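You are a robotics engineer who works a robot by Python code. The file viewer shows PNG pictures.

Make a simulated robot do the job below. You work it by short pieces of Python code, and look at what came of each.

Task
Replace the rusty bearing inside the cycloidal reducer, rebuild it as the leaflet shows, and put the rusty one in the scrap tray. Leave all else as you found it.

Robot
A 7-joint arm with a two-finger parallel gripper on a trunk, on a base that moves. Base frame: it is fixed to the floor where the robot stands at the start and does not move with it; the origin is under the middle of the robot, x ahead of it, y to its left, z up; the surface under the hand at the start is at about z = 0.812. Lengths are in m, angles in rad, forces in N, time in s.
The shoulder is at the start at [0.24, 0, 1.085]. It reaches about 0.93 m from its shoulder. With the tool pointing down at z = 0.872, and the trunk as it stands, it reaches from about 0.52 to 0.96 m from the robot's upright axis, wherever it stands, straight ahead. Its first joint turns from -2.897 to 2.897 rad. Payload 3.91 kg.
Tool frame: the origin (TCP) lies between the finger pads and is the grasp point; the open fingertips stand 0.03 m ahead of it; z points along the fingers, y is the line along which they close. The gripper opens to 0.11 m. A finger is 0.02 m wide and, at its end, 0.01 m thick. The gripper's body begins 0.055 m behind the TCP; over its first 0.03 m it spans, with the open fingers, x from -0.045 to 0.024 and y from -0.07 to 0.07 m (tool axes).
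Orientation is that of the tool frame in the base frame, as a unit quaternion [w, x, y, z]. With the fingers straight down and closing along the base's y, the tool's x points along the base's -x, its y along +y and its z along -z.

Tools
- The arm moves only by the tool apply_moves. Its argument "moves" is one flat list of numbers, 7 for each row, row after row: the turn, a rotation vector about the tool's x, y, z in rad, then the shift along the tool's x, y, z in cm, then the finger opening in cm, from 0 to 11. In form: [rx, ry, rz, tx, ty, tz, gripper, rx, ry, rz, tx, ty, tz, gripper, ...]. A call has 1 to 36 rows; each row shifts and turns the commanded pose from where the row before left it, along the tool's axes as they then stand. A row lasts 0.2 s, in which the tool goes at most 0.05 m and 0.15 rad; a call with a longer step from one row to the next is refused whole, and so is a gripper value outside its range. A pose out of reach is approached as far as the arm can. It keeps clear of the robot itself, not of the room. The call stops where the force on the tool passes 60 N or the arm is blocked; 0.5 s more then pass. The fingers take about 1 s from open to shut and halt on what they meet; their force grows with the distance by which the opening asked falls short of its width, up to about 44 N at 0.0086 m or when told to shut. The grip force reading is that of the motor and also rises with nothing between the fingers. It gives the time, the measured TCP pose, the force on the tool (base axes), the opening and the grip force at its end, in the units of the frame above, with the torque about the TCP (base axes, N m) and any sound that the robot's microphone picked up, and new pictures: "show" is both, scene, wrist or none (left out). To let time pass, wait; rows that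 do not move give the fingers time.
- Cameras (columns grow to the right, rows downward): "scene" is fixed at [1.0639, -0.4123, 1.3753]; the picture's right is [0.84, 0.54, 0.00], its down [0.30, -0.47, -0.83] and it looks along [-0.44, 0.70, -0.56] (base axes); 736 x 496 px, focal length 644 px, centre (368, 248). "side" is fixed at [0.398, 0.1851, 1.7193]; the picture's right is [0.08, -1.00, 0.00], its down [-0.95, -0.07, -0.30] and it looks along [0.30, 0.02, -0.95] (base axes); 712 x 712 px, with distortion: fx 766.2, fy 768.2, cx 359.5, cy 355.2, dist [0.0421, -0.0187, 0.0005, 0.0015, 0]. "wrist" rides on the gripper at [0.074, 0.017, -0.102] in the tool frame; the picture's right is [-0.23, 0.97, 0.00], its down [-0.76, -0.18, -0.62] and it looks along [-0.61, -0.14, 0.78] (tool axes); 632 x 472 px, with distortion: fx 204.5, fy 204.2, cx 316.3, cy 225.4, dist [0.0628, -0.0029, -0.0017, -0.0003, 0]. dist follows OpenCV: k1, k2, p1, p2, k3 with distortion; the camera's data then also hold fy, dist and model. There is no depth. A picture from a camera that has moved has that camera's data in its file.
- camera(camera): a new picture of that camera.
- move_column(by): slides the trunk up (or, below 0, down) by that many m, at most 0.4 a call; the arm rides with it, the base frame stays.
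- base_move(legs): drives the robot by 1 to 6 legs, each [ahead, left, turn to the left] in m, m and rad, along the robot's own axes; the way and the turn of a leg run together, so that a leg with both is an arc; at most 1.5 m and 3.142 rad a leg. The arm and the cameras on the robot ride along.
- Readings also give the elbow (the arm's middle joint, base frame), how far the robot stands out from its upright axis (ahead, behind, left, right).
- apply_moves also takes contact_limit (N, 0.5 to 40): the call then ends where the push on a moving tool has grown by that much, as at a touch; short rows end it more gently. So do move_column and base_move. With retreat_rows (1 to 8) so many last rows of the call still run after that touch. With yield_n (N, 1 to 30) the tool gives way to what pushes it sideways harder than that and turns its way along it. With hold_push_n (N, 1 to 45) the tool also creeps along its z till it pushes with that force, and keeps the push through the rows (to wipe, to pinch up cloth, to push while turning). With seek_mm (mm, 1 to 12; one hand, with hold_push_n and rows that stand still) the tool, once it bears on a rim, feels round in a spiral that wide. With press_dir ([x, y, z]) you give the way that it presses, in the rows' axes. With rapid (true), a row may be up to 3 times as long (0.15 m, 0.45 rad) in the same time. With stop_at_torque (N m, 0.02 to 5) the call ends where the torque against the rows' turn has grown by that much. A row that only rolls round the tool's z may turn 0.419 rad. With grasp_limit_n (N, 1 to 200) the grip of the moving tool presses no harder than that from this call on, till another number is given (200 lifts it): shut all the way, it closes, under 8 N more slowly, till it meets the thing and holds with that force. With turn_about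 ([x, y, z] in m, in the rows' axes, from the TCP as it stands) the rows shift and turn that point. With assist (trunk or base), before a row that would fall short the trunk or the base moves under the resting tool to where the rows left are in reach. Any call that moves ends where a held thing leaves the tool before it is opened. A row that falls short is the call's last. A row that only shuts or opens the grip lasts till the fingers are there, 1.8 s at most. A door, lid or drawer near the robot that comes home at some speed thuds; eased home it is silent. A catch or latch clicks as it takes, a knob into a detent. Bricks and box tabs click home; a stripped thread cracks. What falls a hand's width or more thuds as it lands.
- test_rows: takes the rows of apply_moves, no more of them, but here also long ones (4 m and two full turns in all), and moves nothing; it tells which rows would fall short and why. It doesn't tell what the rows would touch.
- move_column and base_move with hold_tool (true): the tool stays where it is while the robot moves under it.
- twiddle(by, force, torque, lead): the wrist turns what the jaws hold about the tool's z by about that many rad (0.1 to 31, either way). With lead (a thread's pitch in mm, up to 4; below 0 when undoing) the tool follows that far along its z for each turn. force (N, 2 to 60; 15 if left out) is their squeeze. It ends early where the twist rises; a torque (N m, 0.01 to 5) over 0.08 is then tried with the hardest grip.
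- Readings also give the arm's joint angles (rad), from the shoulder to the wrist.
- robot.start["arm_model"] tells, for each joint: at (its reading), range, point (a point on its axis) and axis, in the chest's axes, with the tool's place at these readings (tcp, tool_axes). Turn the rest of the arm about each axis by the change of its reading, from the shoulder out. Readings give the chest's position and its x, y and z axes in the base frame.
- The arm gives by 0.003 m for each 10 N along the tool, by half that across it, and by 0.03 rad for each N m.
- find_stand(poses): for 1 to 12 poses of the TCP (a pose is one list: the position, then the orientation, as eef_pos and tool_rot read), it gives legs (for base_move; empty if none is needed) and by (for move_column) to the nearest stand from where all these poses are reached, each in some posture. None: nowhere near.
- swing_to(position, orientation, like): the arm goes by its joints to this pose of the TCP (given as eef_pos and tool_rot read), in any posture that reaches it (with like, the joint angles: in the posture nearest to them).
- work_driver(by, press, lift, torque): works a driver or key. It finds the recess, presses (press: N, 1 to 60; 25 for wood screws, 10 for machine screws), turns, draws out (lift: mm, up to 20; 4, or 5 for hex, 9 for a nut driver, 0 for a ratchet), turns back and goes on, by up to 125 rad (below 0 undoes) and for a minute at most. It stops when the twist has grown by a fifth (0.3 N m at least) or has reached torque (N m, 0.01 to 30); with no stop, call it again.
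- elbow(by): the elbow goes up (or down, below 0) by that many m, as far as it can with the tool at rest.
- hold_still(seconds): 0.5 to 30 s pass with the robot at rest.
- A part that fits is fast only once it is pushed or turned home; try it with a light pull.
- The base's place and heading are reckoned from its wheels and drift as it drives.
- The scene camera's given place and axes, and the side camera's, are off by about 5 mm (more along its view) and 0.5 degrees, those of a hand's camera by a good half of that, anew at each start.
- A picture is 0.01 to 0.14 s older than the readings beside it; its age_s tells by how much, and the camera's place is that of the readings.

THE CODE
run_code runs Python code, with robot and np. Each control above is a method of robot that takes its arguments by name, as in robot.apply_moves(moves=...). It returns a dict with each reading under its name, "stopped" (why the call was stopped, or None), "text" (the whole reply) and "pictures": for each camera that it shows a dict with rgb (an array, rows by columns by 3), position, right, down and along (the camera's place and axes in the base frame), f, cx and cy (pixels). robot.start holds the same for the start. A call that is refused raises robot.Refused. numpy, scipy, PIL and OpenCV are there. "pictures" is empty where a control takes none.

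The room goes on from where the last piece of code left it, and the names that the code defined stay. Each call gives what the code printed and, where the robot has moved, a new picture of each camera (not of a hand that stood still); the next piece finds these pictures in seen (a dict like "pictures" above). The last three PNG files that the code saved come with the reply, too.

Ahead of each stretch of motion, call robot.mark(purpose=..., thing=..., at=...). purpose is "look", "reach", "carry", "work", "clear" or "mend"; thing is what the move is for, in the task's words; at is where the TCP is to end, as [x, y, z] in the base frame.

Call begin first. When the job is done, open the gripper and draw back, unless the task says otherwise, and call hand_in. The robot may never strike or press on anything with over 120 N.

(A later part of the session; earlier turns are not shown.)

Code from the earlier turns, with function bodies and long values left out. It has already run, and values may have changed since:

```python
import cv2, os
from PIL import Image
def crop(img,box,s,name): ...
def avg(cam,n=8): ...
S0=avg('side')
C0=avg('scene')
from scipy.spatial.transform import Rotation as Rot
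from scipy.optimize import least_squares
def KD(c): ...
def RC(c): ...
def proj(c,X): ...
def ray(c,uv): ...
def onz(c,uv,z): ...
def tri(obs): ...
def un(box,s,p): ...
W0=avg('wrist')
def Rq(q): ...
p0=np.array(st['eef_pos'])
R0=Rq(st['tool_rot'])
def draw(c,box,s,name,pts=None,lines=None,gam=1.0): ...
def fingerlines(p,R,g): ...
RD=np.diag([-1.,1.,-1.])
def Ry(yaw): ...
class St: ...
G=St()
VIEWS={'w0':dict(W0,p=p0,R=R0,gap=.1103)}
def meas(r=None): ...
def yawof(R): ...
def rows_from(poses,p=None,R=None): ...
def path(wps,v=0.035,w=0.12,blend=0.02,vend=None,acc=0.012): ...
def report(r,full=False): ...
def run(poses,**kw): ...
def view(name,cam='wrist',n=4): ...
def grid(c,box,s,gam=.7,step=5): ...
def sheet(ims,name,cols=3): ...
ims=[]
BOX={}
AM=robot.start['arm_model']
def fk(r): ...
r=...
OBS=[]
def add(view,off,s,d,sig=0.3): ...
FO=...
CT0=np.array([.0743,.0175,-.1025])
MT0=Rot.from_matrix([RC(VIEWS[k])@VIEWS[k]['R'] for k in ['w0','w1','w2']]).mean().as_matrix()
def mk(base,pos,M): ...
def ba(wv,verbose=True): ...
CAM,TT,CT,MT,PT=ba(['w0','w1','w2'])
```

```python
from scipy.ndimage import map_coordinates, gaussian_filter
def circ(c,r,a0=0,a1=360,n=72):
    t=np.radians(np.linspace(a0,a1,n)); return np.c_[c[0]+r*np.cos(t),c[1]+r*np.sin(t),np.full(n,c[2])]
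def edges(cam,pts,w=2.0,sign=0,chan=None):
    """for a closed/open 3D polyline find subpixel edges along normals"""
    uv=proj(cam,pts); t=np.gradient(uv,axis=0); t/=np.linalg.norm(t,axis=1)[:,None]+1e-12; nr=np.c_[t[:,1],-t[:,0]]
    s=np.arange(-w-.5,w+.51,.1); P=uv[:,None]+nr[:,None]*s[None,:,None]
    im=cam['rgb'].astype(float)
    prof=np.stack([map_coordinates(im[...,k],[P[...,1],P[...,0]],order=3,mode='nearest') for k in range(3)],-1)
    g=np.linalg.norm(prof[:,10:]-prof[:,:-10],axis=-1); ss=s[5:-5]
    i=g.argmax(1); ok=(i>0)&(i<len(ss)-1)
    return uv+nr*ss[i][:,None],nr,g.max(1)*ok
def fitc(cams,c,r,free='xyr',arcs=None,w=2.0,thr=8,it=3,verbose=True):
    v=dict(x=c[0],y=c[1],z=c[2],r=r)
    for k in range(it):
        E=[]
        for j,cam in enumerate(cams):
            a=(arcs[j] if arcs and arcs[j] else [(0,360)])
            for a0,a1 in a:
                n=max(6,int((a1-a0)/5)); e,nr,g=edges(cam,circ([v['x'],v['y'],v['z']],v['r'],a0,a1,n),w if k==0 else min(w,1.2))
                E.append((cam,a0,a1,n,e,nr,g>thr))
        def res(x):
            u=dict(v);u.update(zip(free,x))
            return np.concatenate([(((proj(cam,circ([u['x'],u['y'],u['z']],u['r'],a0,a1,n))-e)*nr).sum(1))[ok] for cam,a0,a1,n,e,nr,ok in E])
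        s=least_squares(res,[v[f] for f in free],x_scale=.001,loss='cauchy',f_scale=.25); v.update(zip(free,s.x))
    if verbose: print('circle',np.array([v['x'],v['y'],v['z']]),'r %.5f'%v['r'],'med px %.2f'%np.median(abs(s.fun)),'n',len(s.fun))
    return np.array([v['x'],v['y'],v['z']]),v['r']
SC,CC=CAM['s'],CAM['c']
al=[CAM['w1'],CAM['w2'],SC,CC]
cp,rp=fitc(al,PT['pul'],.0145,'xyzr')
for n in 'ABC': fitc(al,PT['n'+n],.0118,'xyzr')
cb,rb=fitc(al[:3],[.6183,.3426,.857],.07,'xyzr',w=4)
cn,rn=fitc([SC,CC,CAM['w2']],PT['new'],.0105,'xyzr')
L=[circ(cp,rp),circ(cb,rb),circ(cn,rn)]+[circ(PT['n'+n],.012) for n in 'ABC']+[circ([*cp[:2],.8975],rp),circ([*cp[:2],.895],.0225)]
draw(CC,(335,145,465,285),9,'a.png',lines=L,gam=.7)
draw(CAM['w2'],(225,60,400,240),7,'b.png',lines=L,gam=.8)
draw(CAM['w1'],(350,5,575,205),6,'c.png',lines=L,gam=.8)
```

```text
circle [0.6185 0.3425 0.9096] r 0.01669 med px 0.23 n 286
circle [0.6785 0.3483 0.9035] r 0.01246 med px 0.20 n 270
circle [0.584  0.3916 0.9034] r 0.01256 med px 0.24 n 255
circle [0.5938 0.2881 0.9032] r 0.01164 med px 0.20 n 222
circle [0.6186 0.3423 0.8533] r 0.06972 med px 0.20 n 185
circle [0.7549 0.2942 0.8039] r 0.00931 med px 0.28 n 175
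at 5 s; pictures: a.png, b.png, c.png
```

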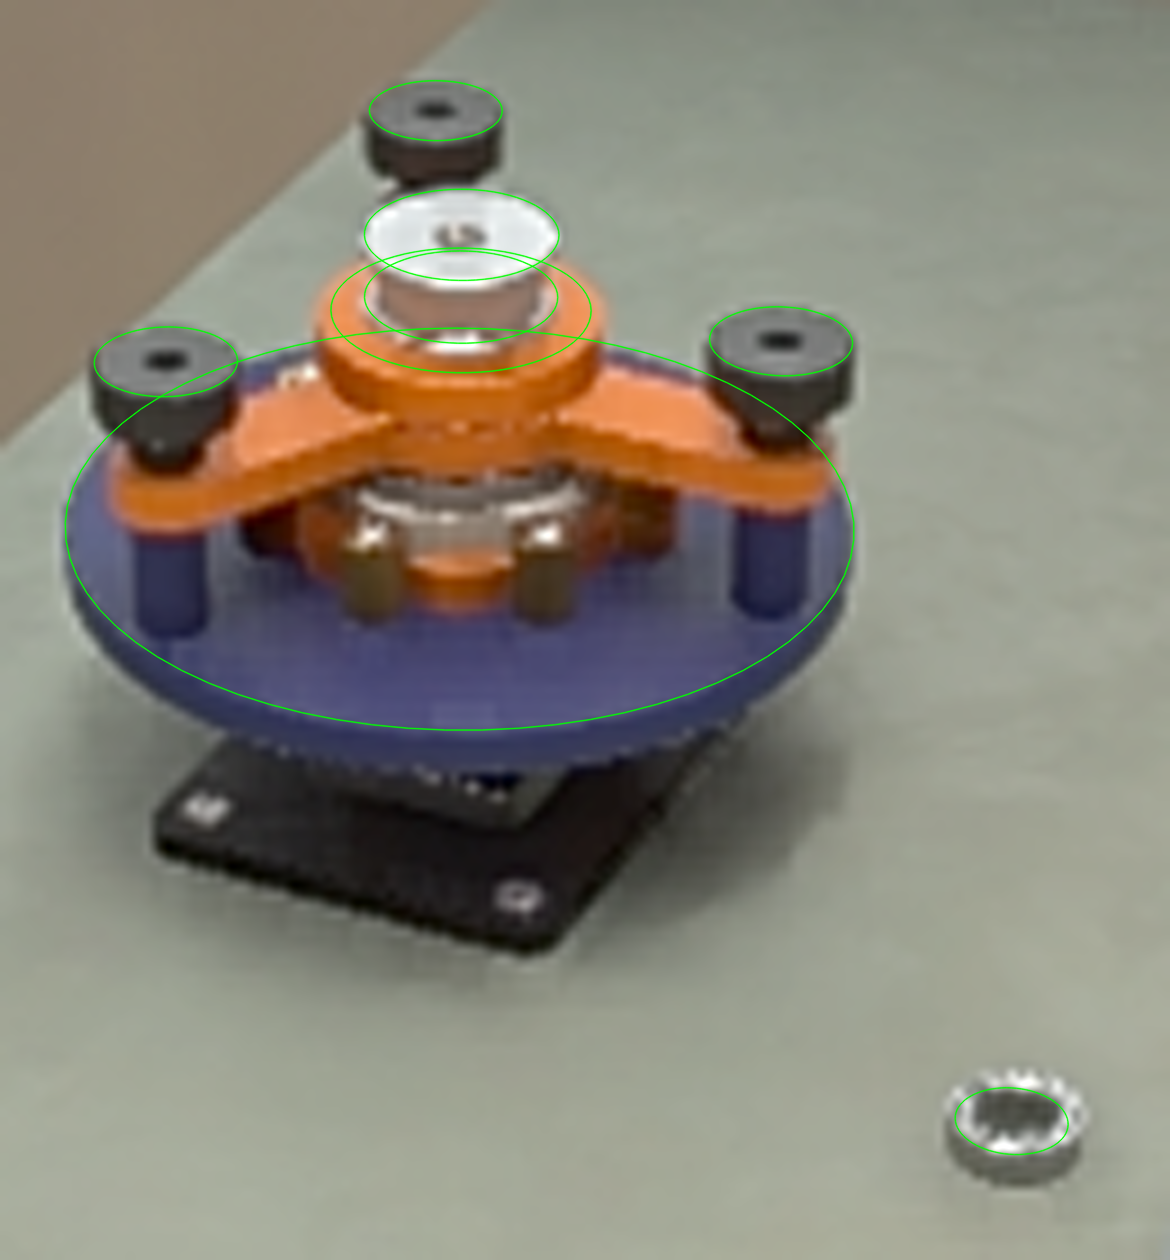

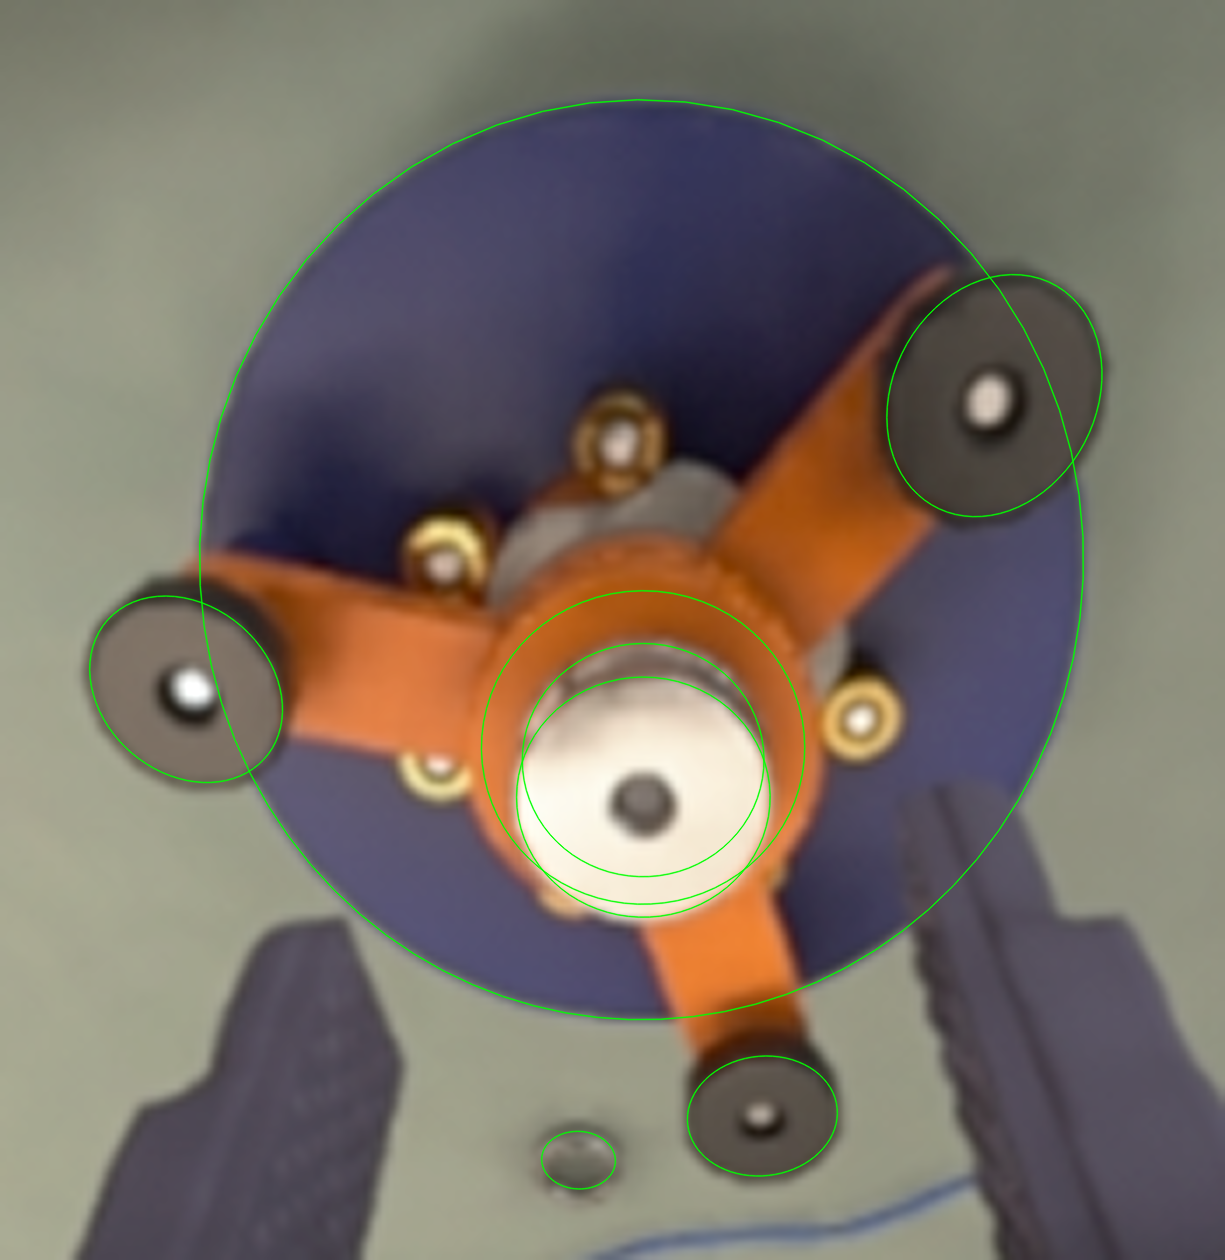

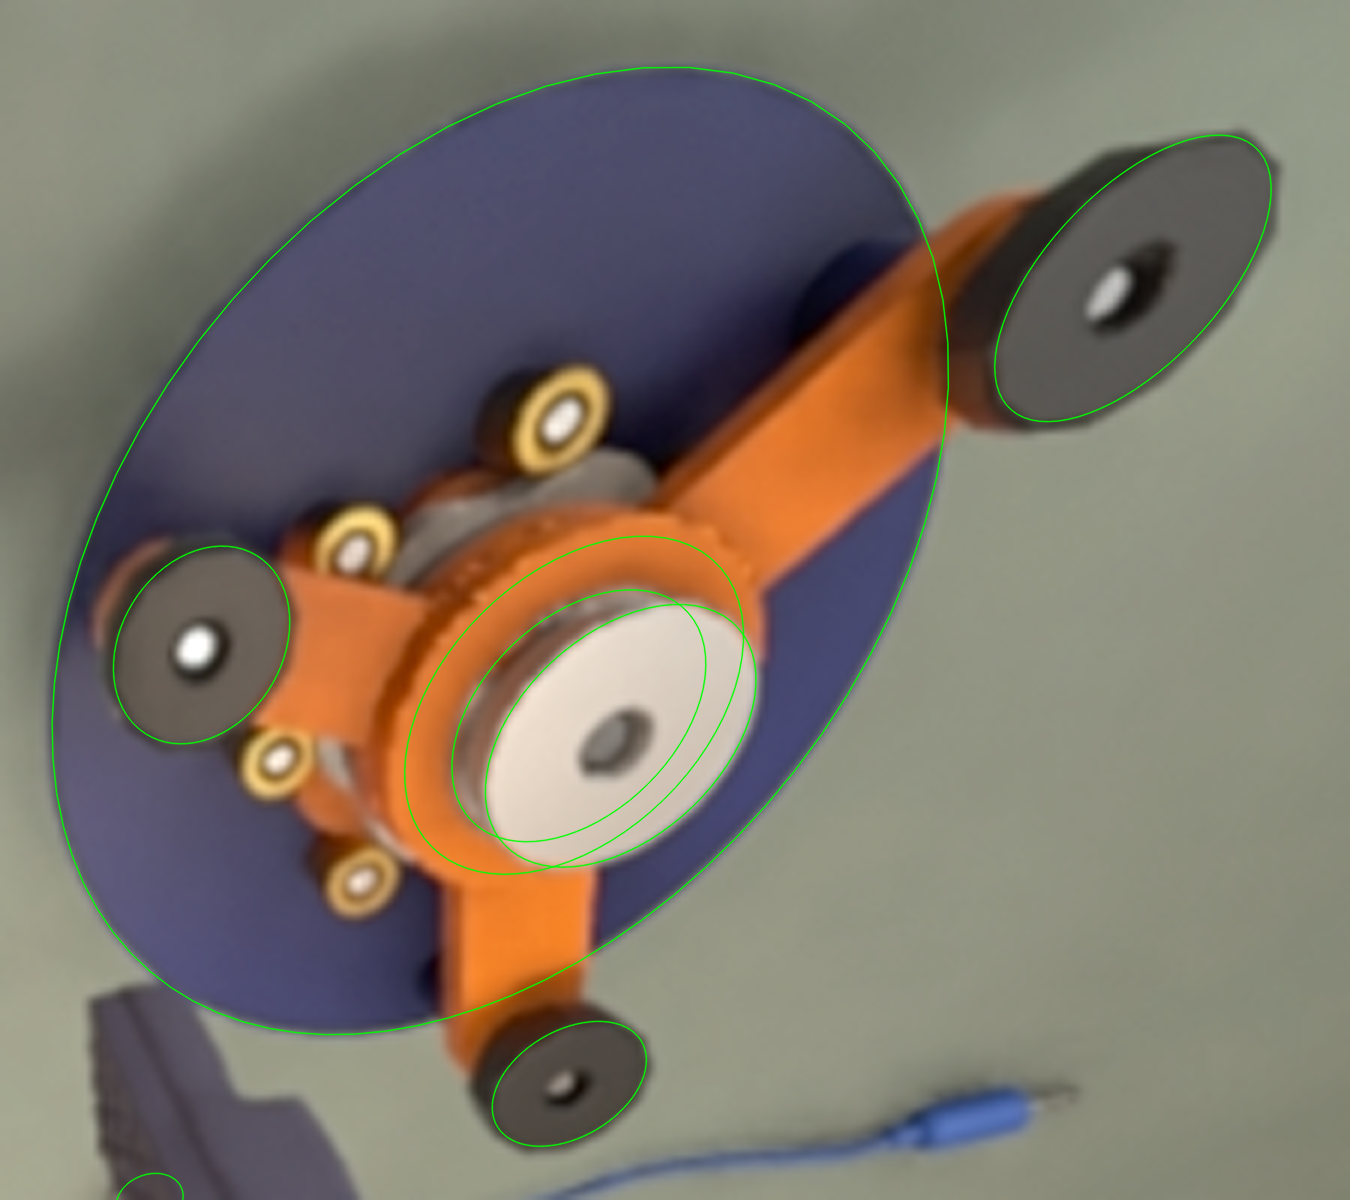

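```python
AX=np.array([.6185,.3425]); ZP=.8535; RP=.0698
fitc(al,[*AX,.893],.025,'zr',w=1.5)
G.p=G.p+[0,0,.0016]; G.R=Rot.from_rotvec([0,.004,-.001]).as_matrix()@G.R
def wcam(v,p,R): return mk(v,p+R@CT,MT@R.T)
def prior(v):
    R1=RC(v).T@MT0; p1=v['position']-R1@CT0
    return (p1+v['p'])/2, Rot.from_matrix([R1,v['R']]).mean().as_matrix()
def locate(name,circles=None,verbose=True):
    v=VIEWS[name]; pm,Rm=prior(v); x=np.zeros(6)
    circles=circles or [([*AX,ZP],RP,0,360)]
    pose=lambda x:(pm+x[:3],Rot.from_rotvec(x[3:]).as_matrix()@Rm)
    for k in range(3):
        cam=wcam(v,*pose(x));E=[]
        for c,r,a0,a1 in circles:
            P=circ(c,r,a0,a1,max(10,int((a1-a0)/360*r*2600))); e,nr,g=edges(cam,P,3 if k==0 else 1.2)
            ok=g>8
            if r==RP:
                im=v['rgb'].astype(float); sm=lambda q:np.stack([map_coordinates(im[...,j],[q[:,1],q[:,0]],order=1,mode='nearest') for j in range(3)],-1)
                a,b=sm(e+2.5*nr),sm(e-2.5*nr); blue=lambda u:(u[:,2]>u[:,1]+10); grn=lambda u:(u[:,1]>u[:,2]+4)&(u[:,1]>u[:,0]-6)
                ok&=(blue(a)&grn(b))|(blue(b)&grn(a))
            E.append((P[ok],e[ok],nr[ok]))
        P,e,nr=[np.concatenate([q[i] for q in E]) for i in range(3)]
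        f=lambda x:np.r_[((proj(wcam(v,*pose(x)),P)-e)*nr).sum(1)/.5,x[:3]/.0007,x[3:]/.0015]
        s=least_squares(f,x,x_scale=.001,loss='soft_l1');x=s.x
    p,R=pose(x); CAM[name]=wcam(v,p,R); TT[name]=(p,R)
    if verbose: print(name,'true p',p,'tip',p+R@[0,0,.03],'corr',(x*1000).round(1),'vs cmd',((p-G.p)*1000).round(2),'rot',(Rot.from_matrix(R@G.R.T).as_rotvec()*1000).round(1),'n',len(P),'med px %.2f'%(np.median(abs(s.fun[:-6]))*.5))
    return p,R
print(TT['w2'][0]); locate('w2')
robot.mark(purpose='reach',thing='pulley of the reducer',at=[*AX,0.9255])
run(path([((*AX,0.960),0,4.8),((*AX,0.9255),0,4.6)],v=.02,acc=.008))
view('w3');locate('w3');view('c3','scene')
p,R=TT['w3']
draw(CAM['w3'],(215,70,420,260),6,'a.png',lines=[circ(cp,rp),circ([*AX,ZP],RP)]+fingerlines(p,R,G.last['finger_gap']),gam=.8)
def fx(name): 
    v=VIEWS[name]; b=CC if name[0]=='c' else SC
    d=dict(b); d['rgb']=v['rgb']; return d
draw(fx('c3'),(335,105,445,235),9,'b.png',lines=fingerlines(p,R,G.last['finger_gap']),gam=.7)
```

```text
circle [0.6185 0.3425 0.8947] r 0.02493 med px 0.30 n 233
[0.6123 0.3429 0.9867]
w2 true p [0.6121 0.3428 0.987 ] tip [0.6119 0.343  0.957 ] corr [ 0.1 -0.3  0.4  0.  -0.2 -0. ] vs cmd [ 0.11 -0.16  0.39] rot [ 3.9  1.8 -1.2] n 125 med px 0.10
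stop: None | p [0.6179 0.3422 0.9249] err mm [-0.6 -0.3 -0.6] rot err [ 2. -4.  4.] yaw 0.004 F [-0.5, -0.3, 0.8] M [-0.07, -0.01, 0.0] gap 0.0459 gf 0.3 t 6.8
w3 true p [0.618  0.3421 0.9265] tip [0.6182 0.3422 0.8965] corr [ 0.4 -0.3  1.   0.3 -0.4 -0. ] vs cmd [-0.47 -0.45  1.04] rot [ 3.6 -4.2  5.6] n 108 med px 0.10
at 7 s; pictures: scene, wrist, side, a.png, b.png
```

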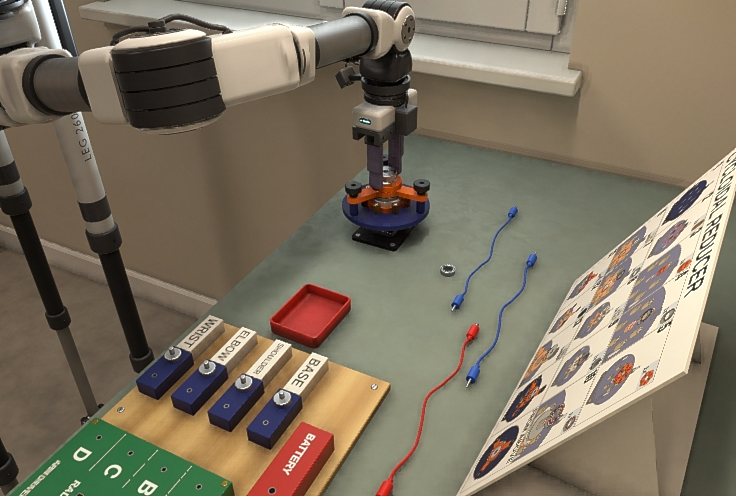

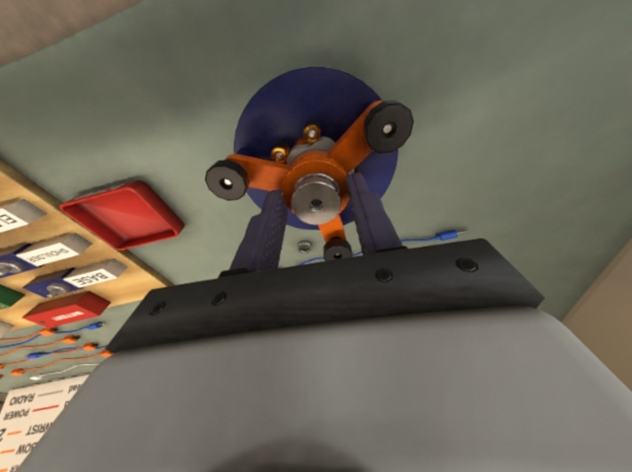

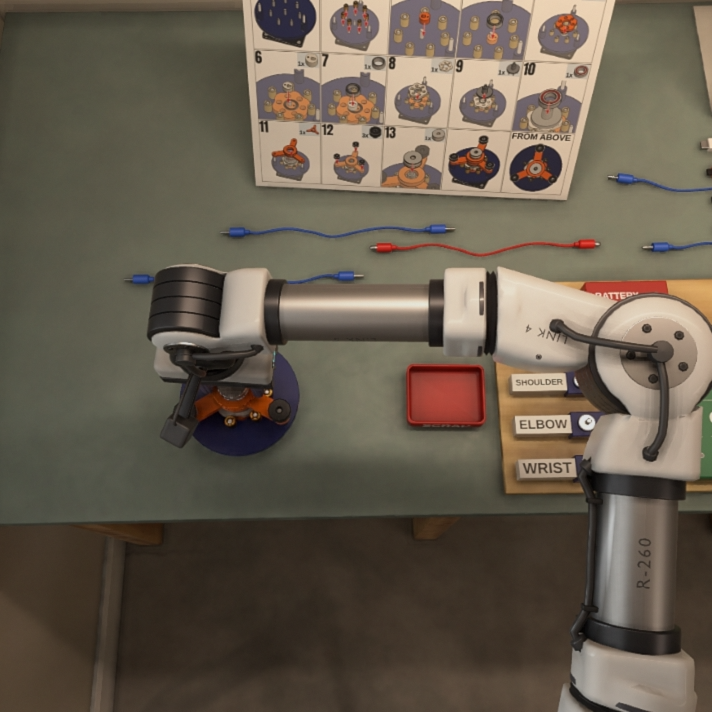

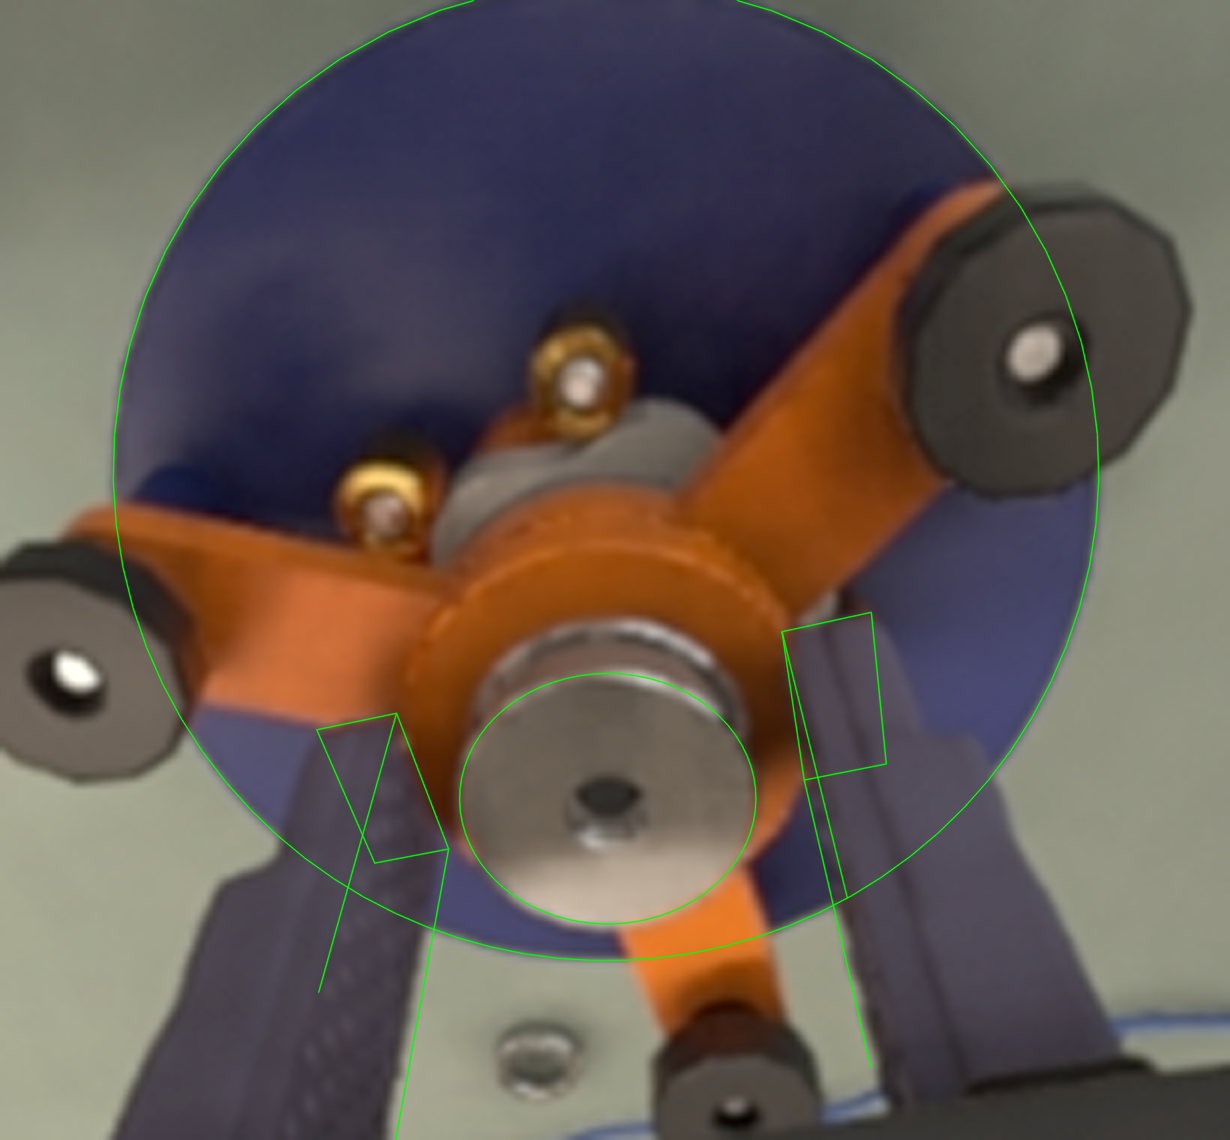

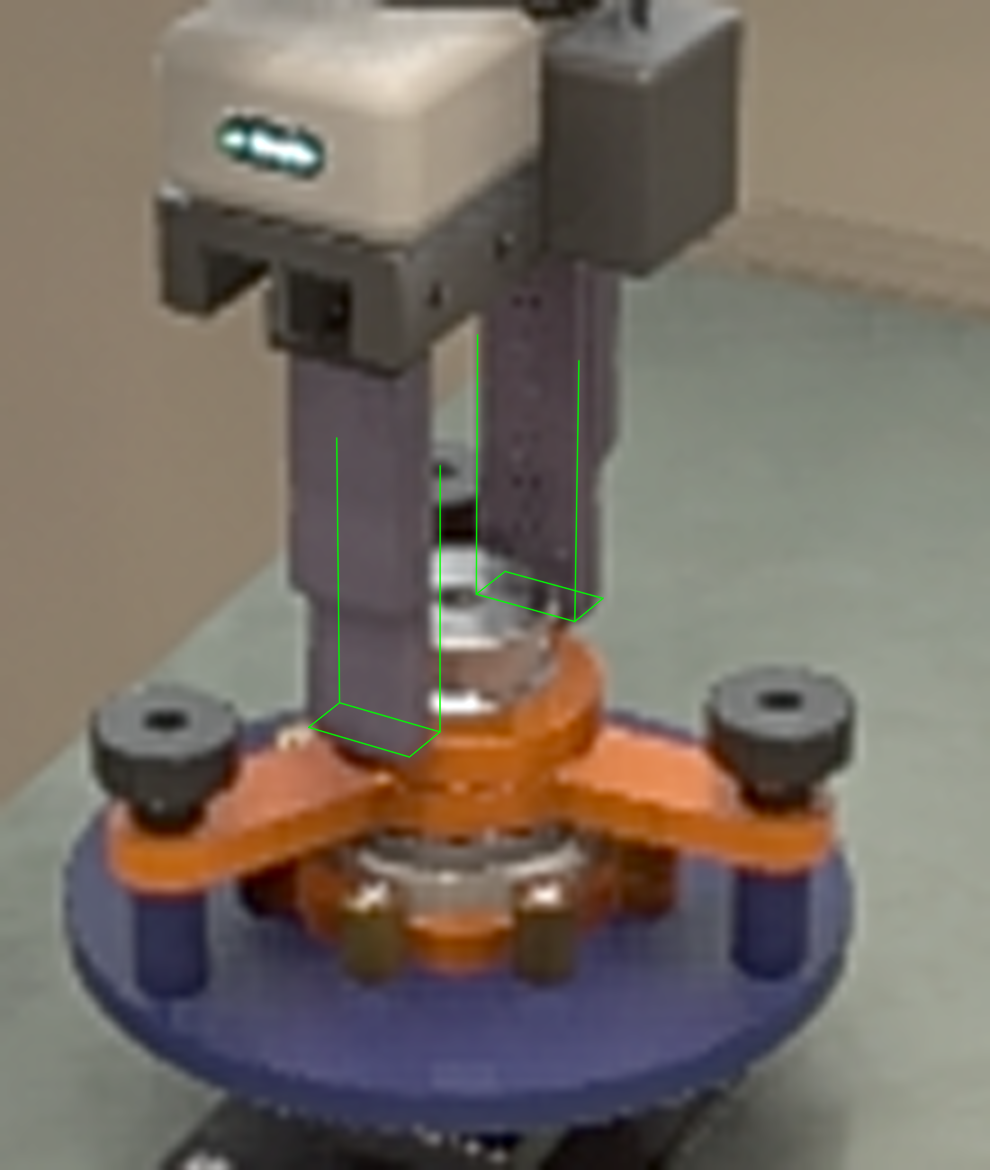

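```python
def grip(g,n=1,**kw): return run([(G.p.copy(),G.R.copy(),g)]*n,**kw)
def lin(d,step,g=None,yaw=None):
    d=np.array(d,float); n=max(1,int(np.ceil(np.linalg.norm(d)/step-1e-9)))
    return [(G.p+d*(k+1)/n,G.R.copy(),G.g if g is None else g) for k in range(n)]
robot.mark(purpose='work',thing='pulley of the reducer',at=[*AX,0.95])
grip(0,grasp_limit_n=30)
view('w4');locate('w4')
run(lin([0,0,.024],.003),contact_limit=30)
view('w5');locate('w5');view('c5','scene')
draw(CAM['w5'],(255,110,385,250),9,'a.png',gam=.7)
draw(fx('c5'),(335,105,445,235),9,'b.png',gam=.7)
```

```text
stop: None | p [0.6178 0.3422 0.9249] err mm [-0.7 -0.3 -0.6] rot err [ 2. -4.  4.] yaw 0.004 F [0.1, -0.7, 0.9] M [0.01, -0.01, -0.01] gap 0.0328 gf 28.8 t 7.8
    ['mean force: [0.09, -0.19, 0.82]']
w4 true p [0.618  0.3422 0.9263] tip [0.6181 0.3423 0.8963] corr [ 0.4 -0.2  0.8  0.3 -0.5 -0. ] vs cmd [-0.49 -0.31  0.82] rot [ 3.4 -4.5  5.7] n 108 med px 0.10
stop: None | p [0.6189 0.3415 0.9494] err mm [ 0.4 -1.  -0.1] rot err [ 2. -4.  4.] yaw 0.004 F [0.1, -0.1, 0.4] M [0.02, -0.01, 0.01] gap 0.0331 gf 28.6 t 9.7
    ['heard: pop']
w5 true p [0.6183 0.3414 0.9487] tip [0.6184 0.3415 0.9187] corr [ 0.1 -0.3 -1.   0.4  0.1 -0. ] vs cmd [-0.18 -1.14 -0.76] rot [ 4.3 -3.3  4.5] n 100 med px 0.10
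at 10 s; pictures: scene, wrist, side, a.png, b.png
```

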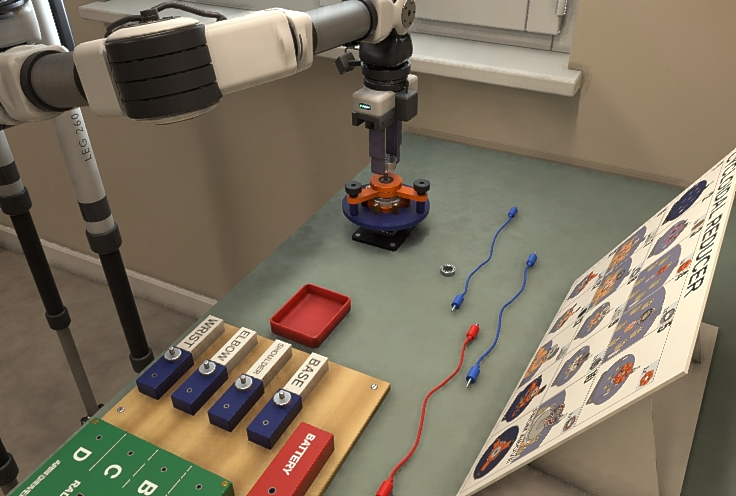

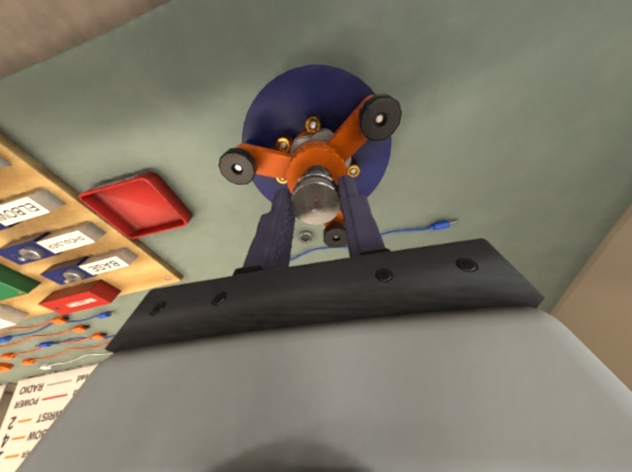

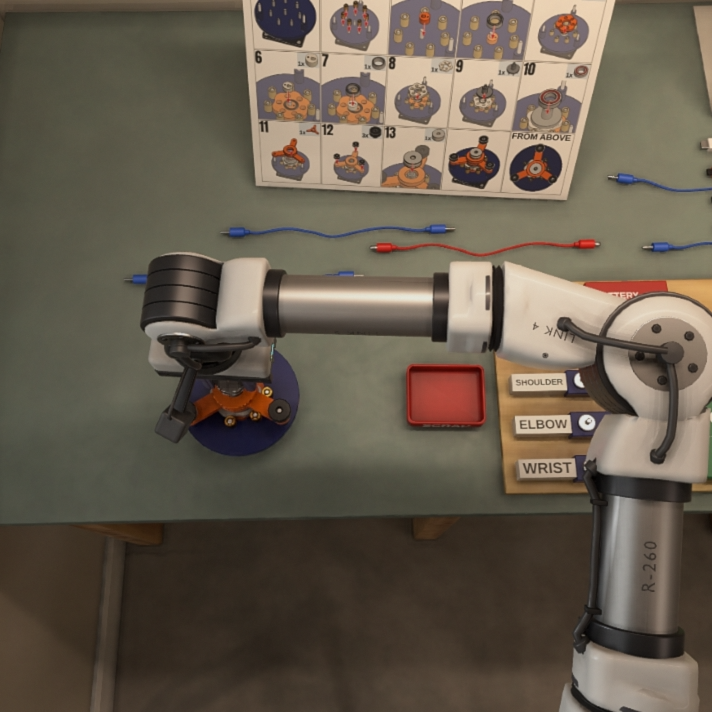

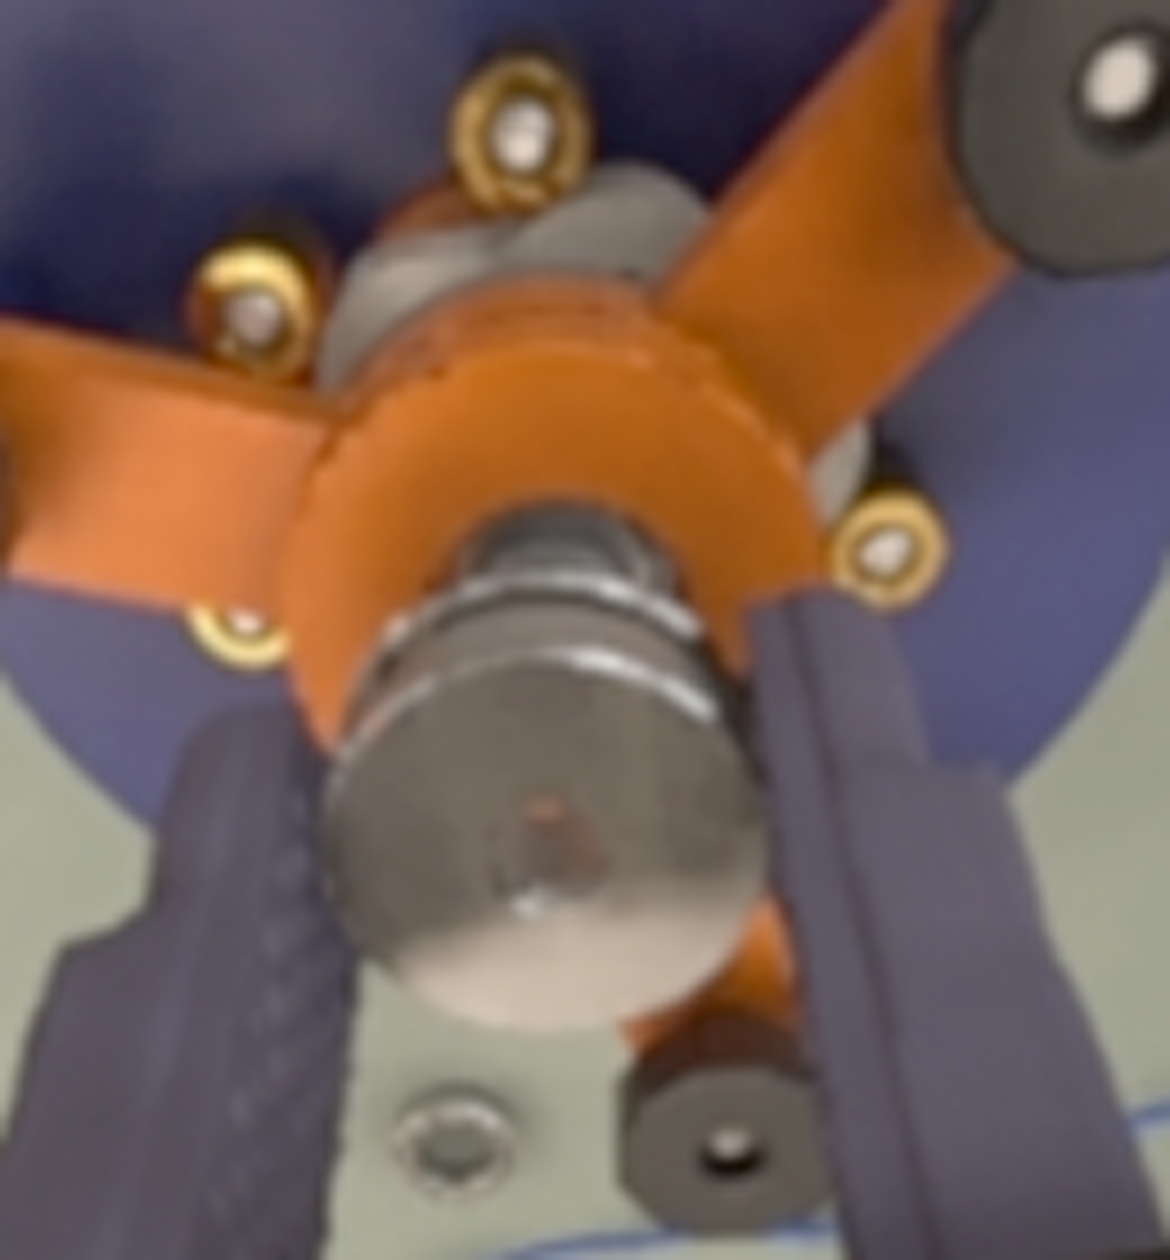

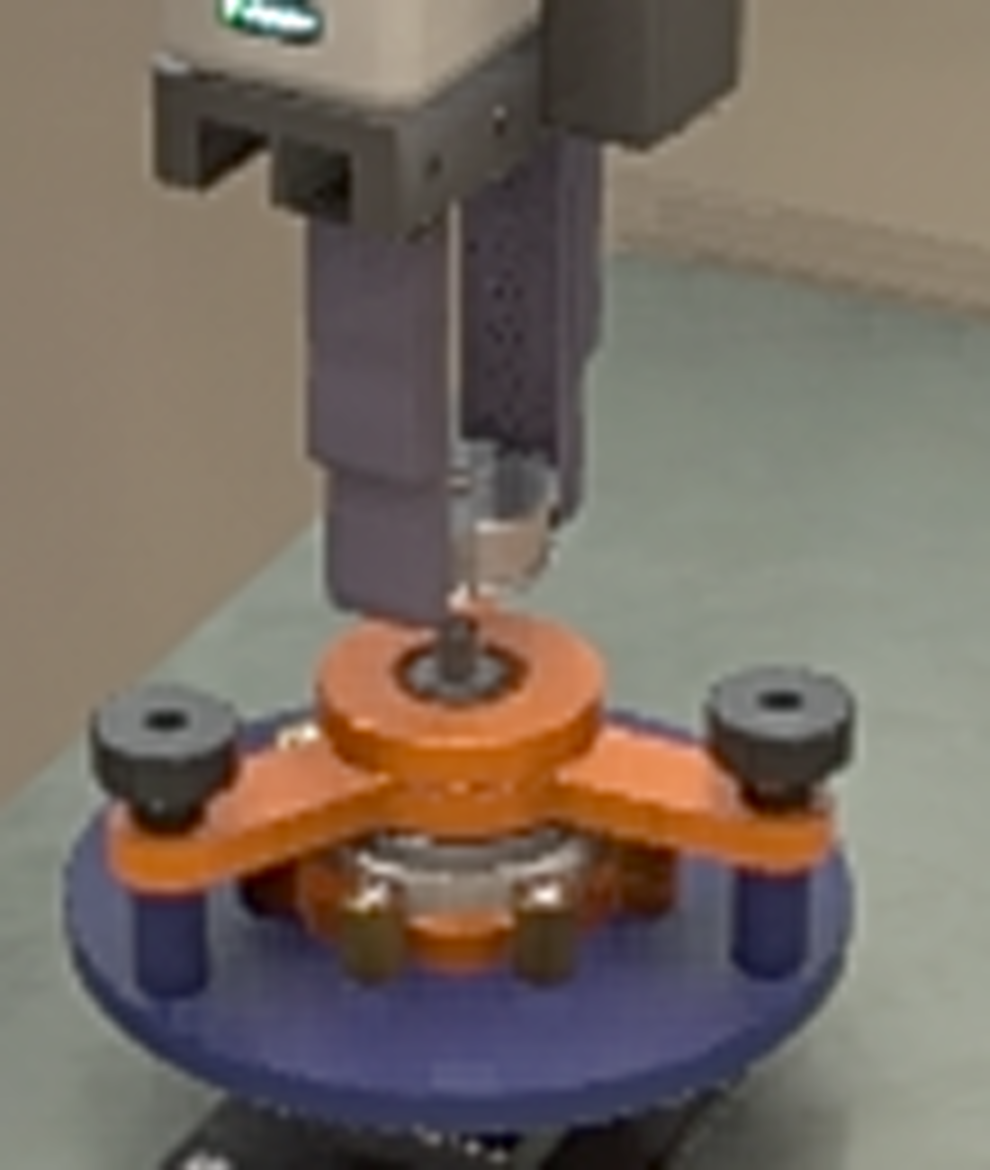

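```python
for k,uv in {'t1':(407,365),'t2':(485,424),'edge':(300,519),'edge2':(50,522),'bl':(125,279),'br':(364,276),'leaf':(256,186),'left':(0,300)}.items():
    print(k,onz(SC,uv,0.816 if k[0]=='t' else 0.80))
def intool(name,c,r,free='xyz',**kw):
    p,R=TT[name]; c2,r2=fitc([CAM[name]],c,r,free,**kw); t=R.T@(c2-p); print('  in tool mm',(t*1000).round(2)); return t
intool('w4',cp,.0169,'xy'); intool('w5',cp+[0,0,.0225],.0169,'xy')
PUL=np.array([.715,.195])
robot.mark(purpose='carry',thing='pulley of the reducer',at=[*PUL,0.832])
run(path([((.635,.325,.962),0,None),((*PUL,.93),0,None),((*PUL,.842),0,None)],blend=.04))
run(lin([0,0,-.016],.0016),contact_limit=3)
view('w6');view('c6','scene')
```

```text
t1 [0.6827 0.1466 0.816 ]
t2 [0.6158 0.0484 0.816 ]
edge [0.4881 0.2613 0.8   ]
edge2 [0.463  0.5536 0.8   ]
bl [0.7758 0.5191 0.8   ]
br [0.8047 0.209  0.8   ]
leaf [0.9251 0.3653 0.8   ]
left [0.7341 0.673  0.8   ]
circle [0.6187 0.342  0.9096] r 0.01690 med px 0.30 n 60
  in tool mm [-0.61 -0.22 16.76]
circle [0.6186 0.3412 0.9321] r 0.01690 med px 0.20 n 58
  in tool mm [-0.19 -0.22 16.68]
stop: None | p [0.7143 0.195  0.8419] err mm [-0.7  0.  -0.1] rot err [ 2. -4.  4.] yaw 0.004 F [0.3, 0.0, -0.5] M [0.0, -0.03, 0.03] gap 0.0331 gf 28.9 t 12.3
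stop: stopped in row 10: the force on the tool changed by as much as was asked; the commanded pose now lies on the row's line, as far along as the tool got | p [0.7146 0.1938 0.8292] err mm [-0.4 -1.2  3.2] rot err [ 2. -4.  4.] yaw 0.004 F [-0.4, 0.2, 0.2] M [0.01, 0.0, -0.03] gap 0.0331 gf 29.2 t 14.8
    ["stopped in row 10: the force on the tool changed by as much as was asked; the commanded pose now lies on the row's line, as far along as the tool got"]
at 15 s; pictures: scene, wrist, side
```

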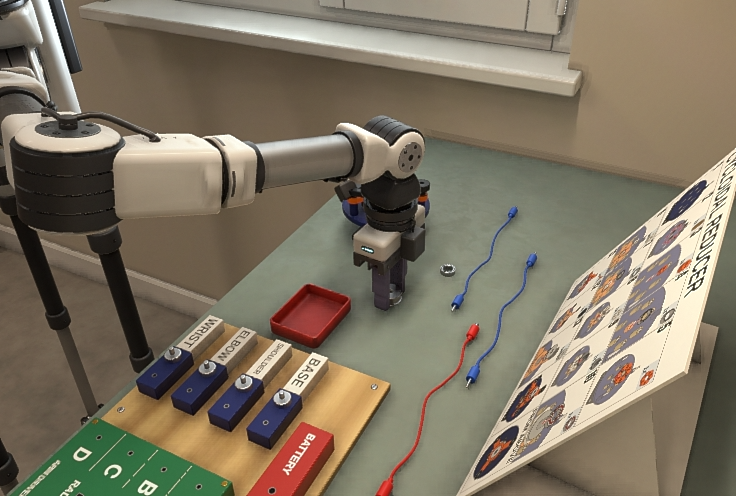

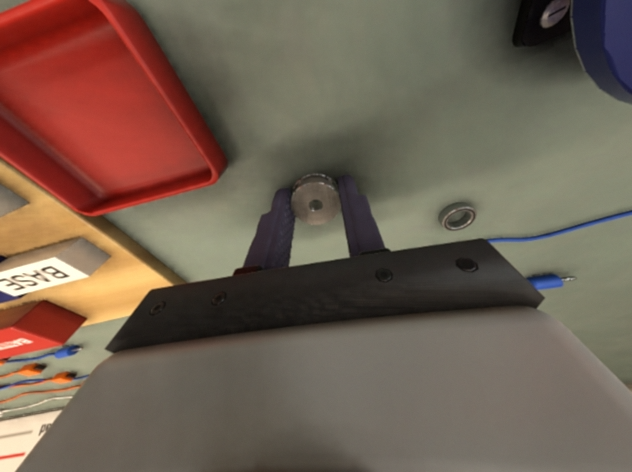

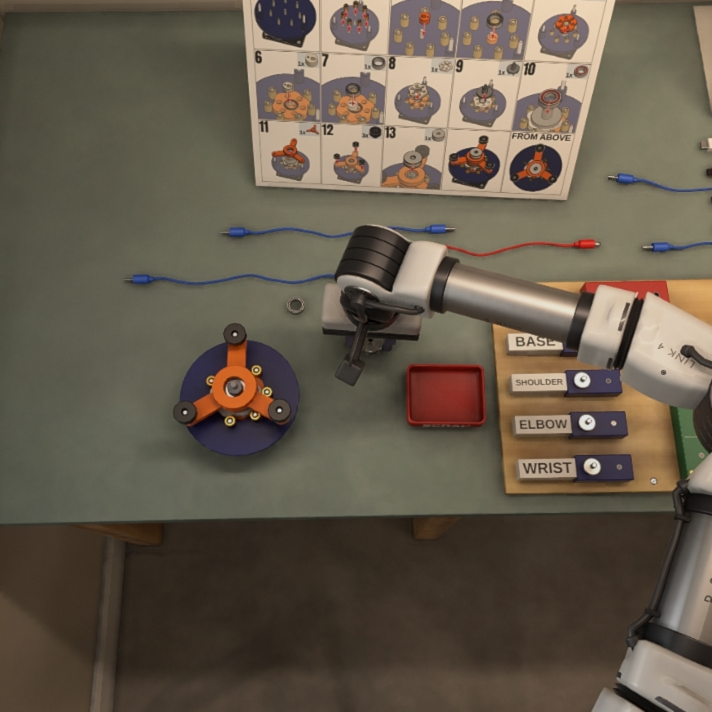

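```python
def run(poses,**kw):
    r=None
    for i in range(0,len(poses),36):
        ch=poses[i:i+36]; pst=G.p.copy(); Rst=G.R.copy()
        r=robot.apply_moves(moves=rows_from(ch),**kw)
        G.last=r; G.p,G.R,G.g=ch[-1][0].copy(),ch[-1][1].copy(),ch[-1][2]
        if r['stopped']:
            pm,Rm=meas(r); P=[pst]+[c[0] for c in ch]; Rr=[Rst]+[c[1] for c in ch]; best=None
            for j in range(len(ch)):
                for u in np.linspace(0,1,21):
                    q=P[j]+(P[j+1]-P[j])*u; Q=Rr[j]@Rot.from_rotvec(Rot.from_matrix(Rr[j].T@Rr[j+1]).as_rotvec()*u).as_matrix()
                    e=np.linalg.norm(q-pm)**2+(.05*Rot.from_matrix(Q@Rm.T).magnitude())**2
                    if best is None or e<best[0]: best=(e,q,Q)
            G.p,G.R=best[1],best[2]
        report(r); G.log.append((G.p.copy(),G.R.copy(),r))
        if r['stopped']: break
    return r
def report(r,full=False):
    p,R=meas(r)
    tilt=Rot.from_matrix(R@G.R.T).as_rotvec()
    print('STOP' if r['stopped'] else 'ok','| p',p,'err',((p-G.p)*1000).round(1),'rot',(tilt*1000).round(0),'yaw %.3f'%yawof(R),'F',r['ft_force'],'M',r['moment'],'gap',r['finger_gap'],'gf',r['grip_force'],'t',r['clock'])
    extra=[l[:330] for l in r['text'].split('\n') if not l.startswith(('clock','eef_pos','tool_rot','ft_force','moment','finger_gap','grip_force','elbow','trunk','robot x','stands','chest','joint'))]
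    if full: print(r['text'])
    elif extra: print('   ',extra)
G.p=np.array([*PUL,.8295]);G.R=RD.copy()
def est(name):
    v=VIEWS[name]; p,R=prior(v); TT[name]=(p,R); CAM[name]=wcam(v,p,R); return p,R
print(est('w6')[0]); p,R=TT['w6']; intool('w6',p+R@[0,0,.0167],.0169,'xy')
view('s6','side')
NUT={'A':np.array([.6783,.3483]),'B':np.array([.5838,.3915]),'C':np.array([.5936,.2879])}
robot.mark(purpose='clear',thing='pulley of the reducer',at=[*PUL,0.87])
grip(4.4)
view('w7');est('w7');intool('w7',p+R@[0,0,.0167],.0169,'xy')
robot.mark(purpose='reach',thing='thumb nut of the reducer',at=[*NUT['A'],0.9235])
run(path([((*PUL,.90),0,4.4),((.70,.26,.965),0,4.0),((*NUT['A'],.965),0,3.6),((*NUT['A'],.9238),0,3.6)],blend=.03,acc=.009))
view('w8');locate('w8')
p,R=TT['w8']
intool('w8',[*NUT['A'],.9033],.0124,'xy')
draw(CAM['w8'],(235,60,400,240),7,'a.png',lines=[circ([*NUT['A'],.9033],.0124),circ([*AX,ZP],RP)]+fingerlines(p,R,G.last['finger_gap']),gam=.7)
draw(fx('s6'),(190,340,290,440),10,'b.png',gam=.7)
```

```text
[0.7144 0.1939 0.8299]
circle [0.7147 0.1939 0.8132] r 0.01690 med px 0.31 n 63
  in tool mm [-0.19 -0.04 16.7 ]
ok | p [0.7146 0.1938 0.8292] err [-0.4 -1.2 -0.3] rot [ 2. -4.  4.] yaw 0.004 F [-0.5, 0.2, 0.4] M [-0.01, -0.04, 0.01] gap 0.0439 gf 0.0 t 15.5
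    ['mean force: [-0.02, 0.08, 0.22]']
circle [0.7141 0.1942 0.8132] r 0.01690 med px 0.20 n 59
  in tool mm [ 0.33  0.27 16.7 ]
ok | p [0.6781 0.3475 0.923 ] err [-0.2 -0.8 -0.8] rot [ 0. -4.  6.] yaw 0.006 F [0.1, -0.4, -0.4] M [0.03, 0.04, 0.01] gap 0.05 gf 0.0 t 19.2
w8 true p [0.6778 0.3479 0.9241] tip [0.6779 0.348  0.8941] corr [-0.2  0.5  0.7  0.6  0.5 -0.1] vs cmd [-0.53 -0.39  0.27] rot [ 1.6 -4.3  6.9] n 101 med px 0.10
circle [0.6787 0.3485 0.9033] r 0.01240 med px 0.13 n 60
  in tool mm [-0.8   0.58 20.77]
at 20 s; pictures: scene, wrist, side, a.png, b.png
```

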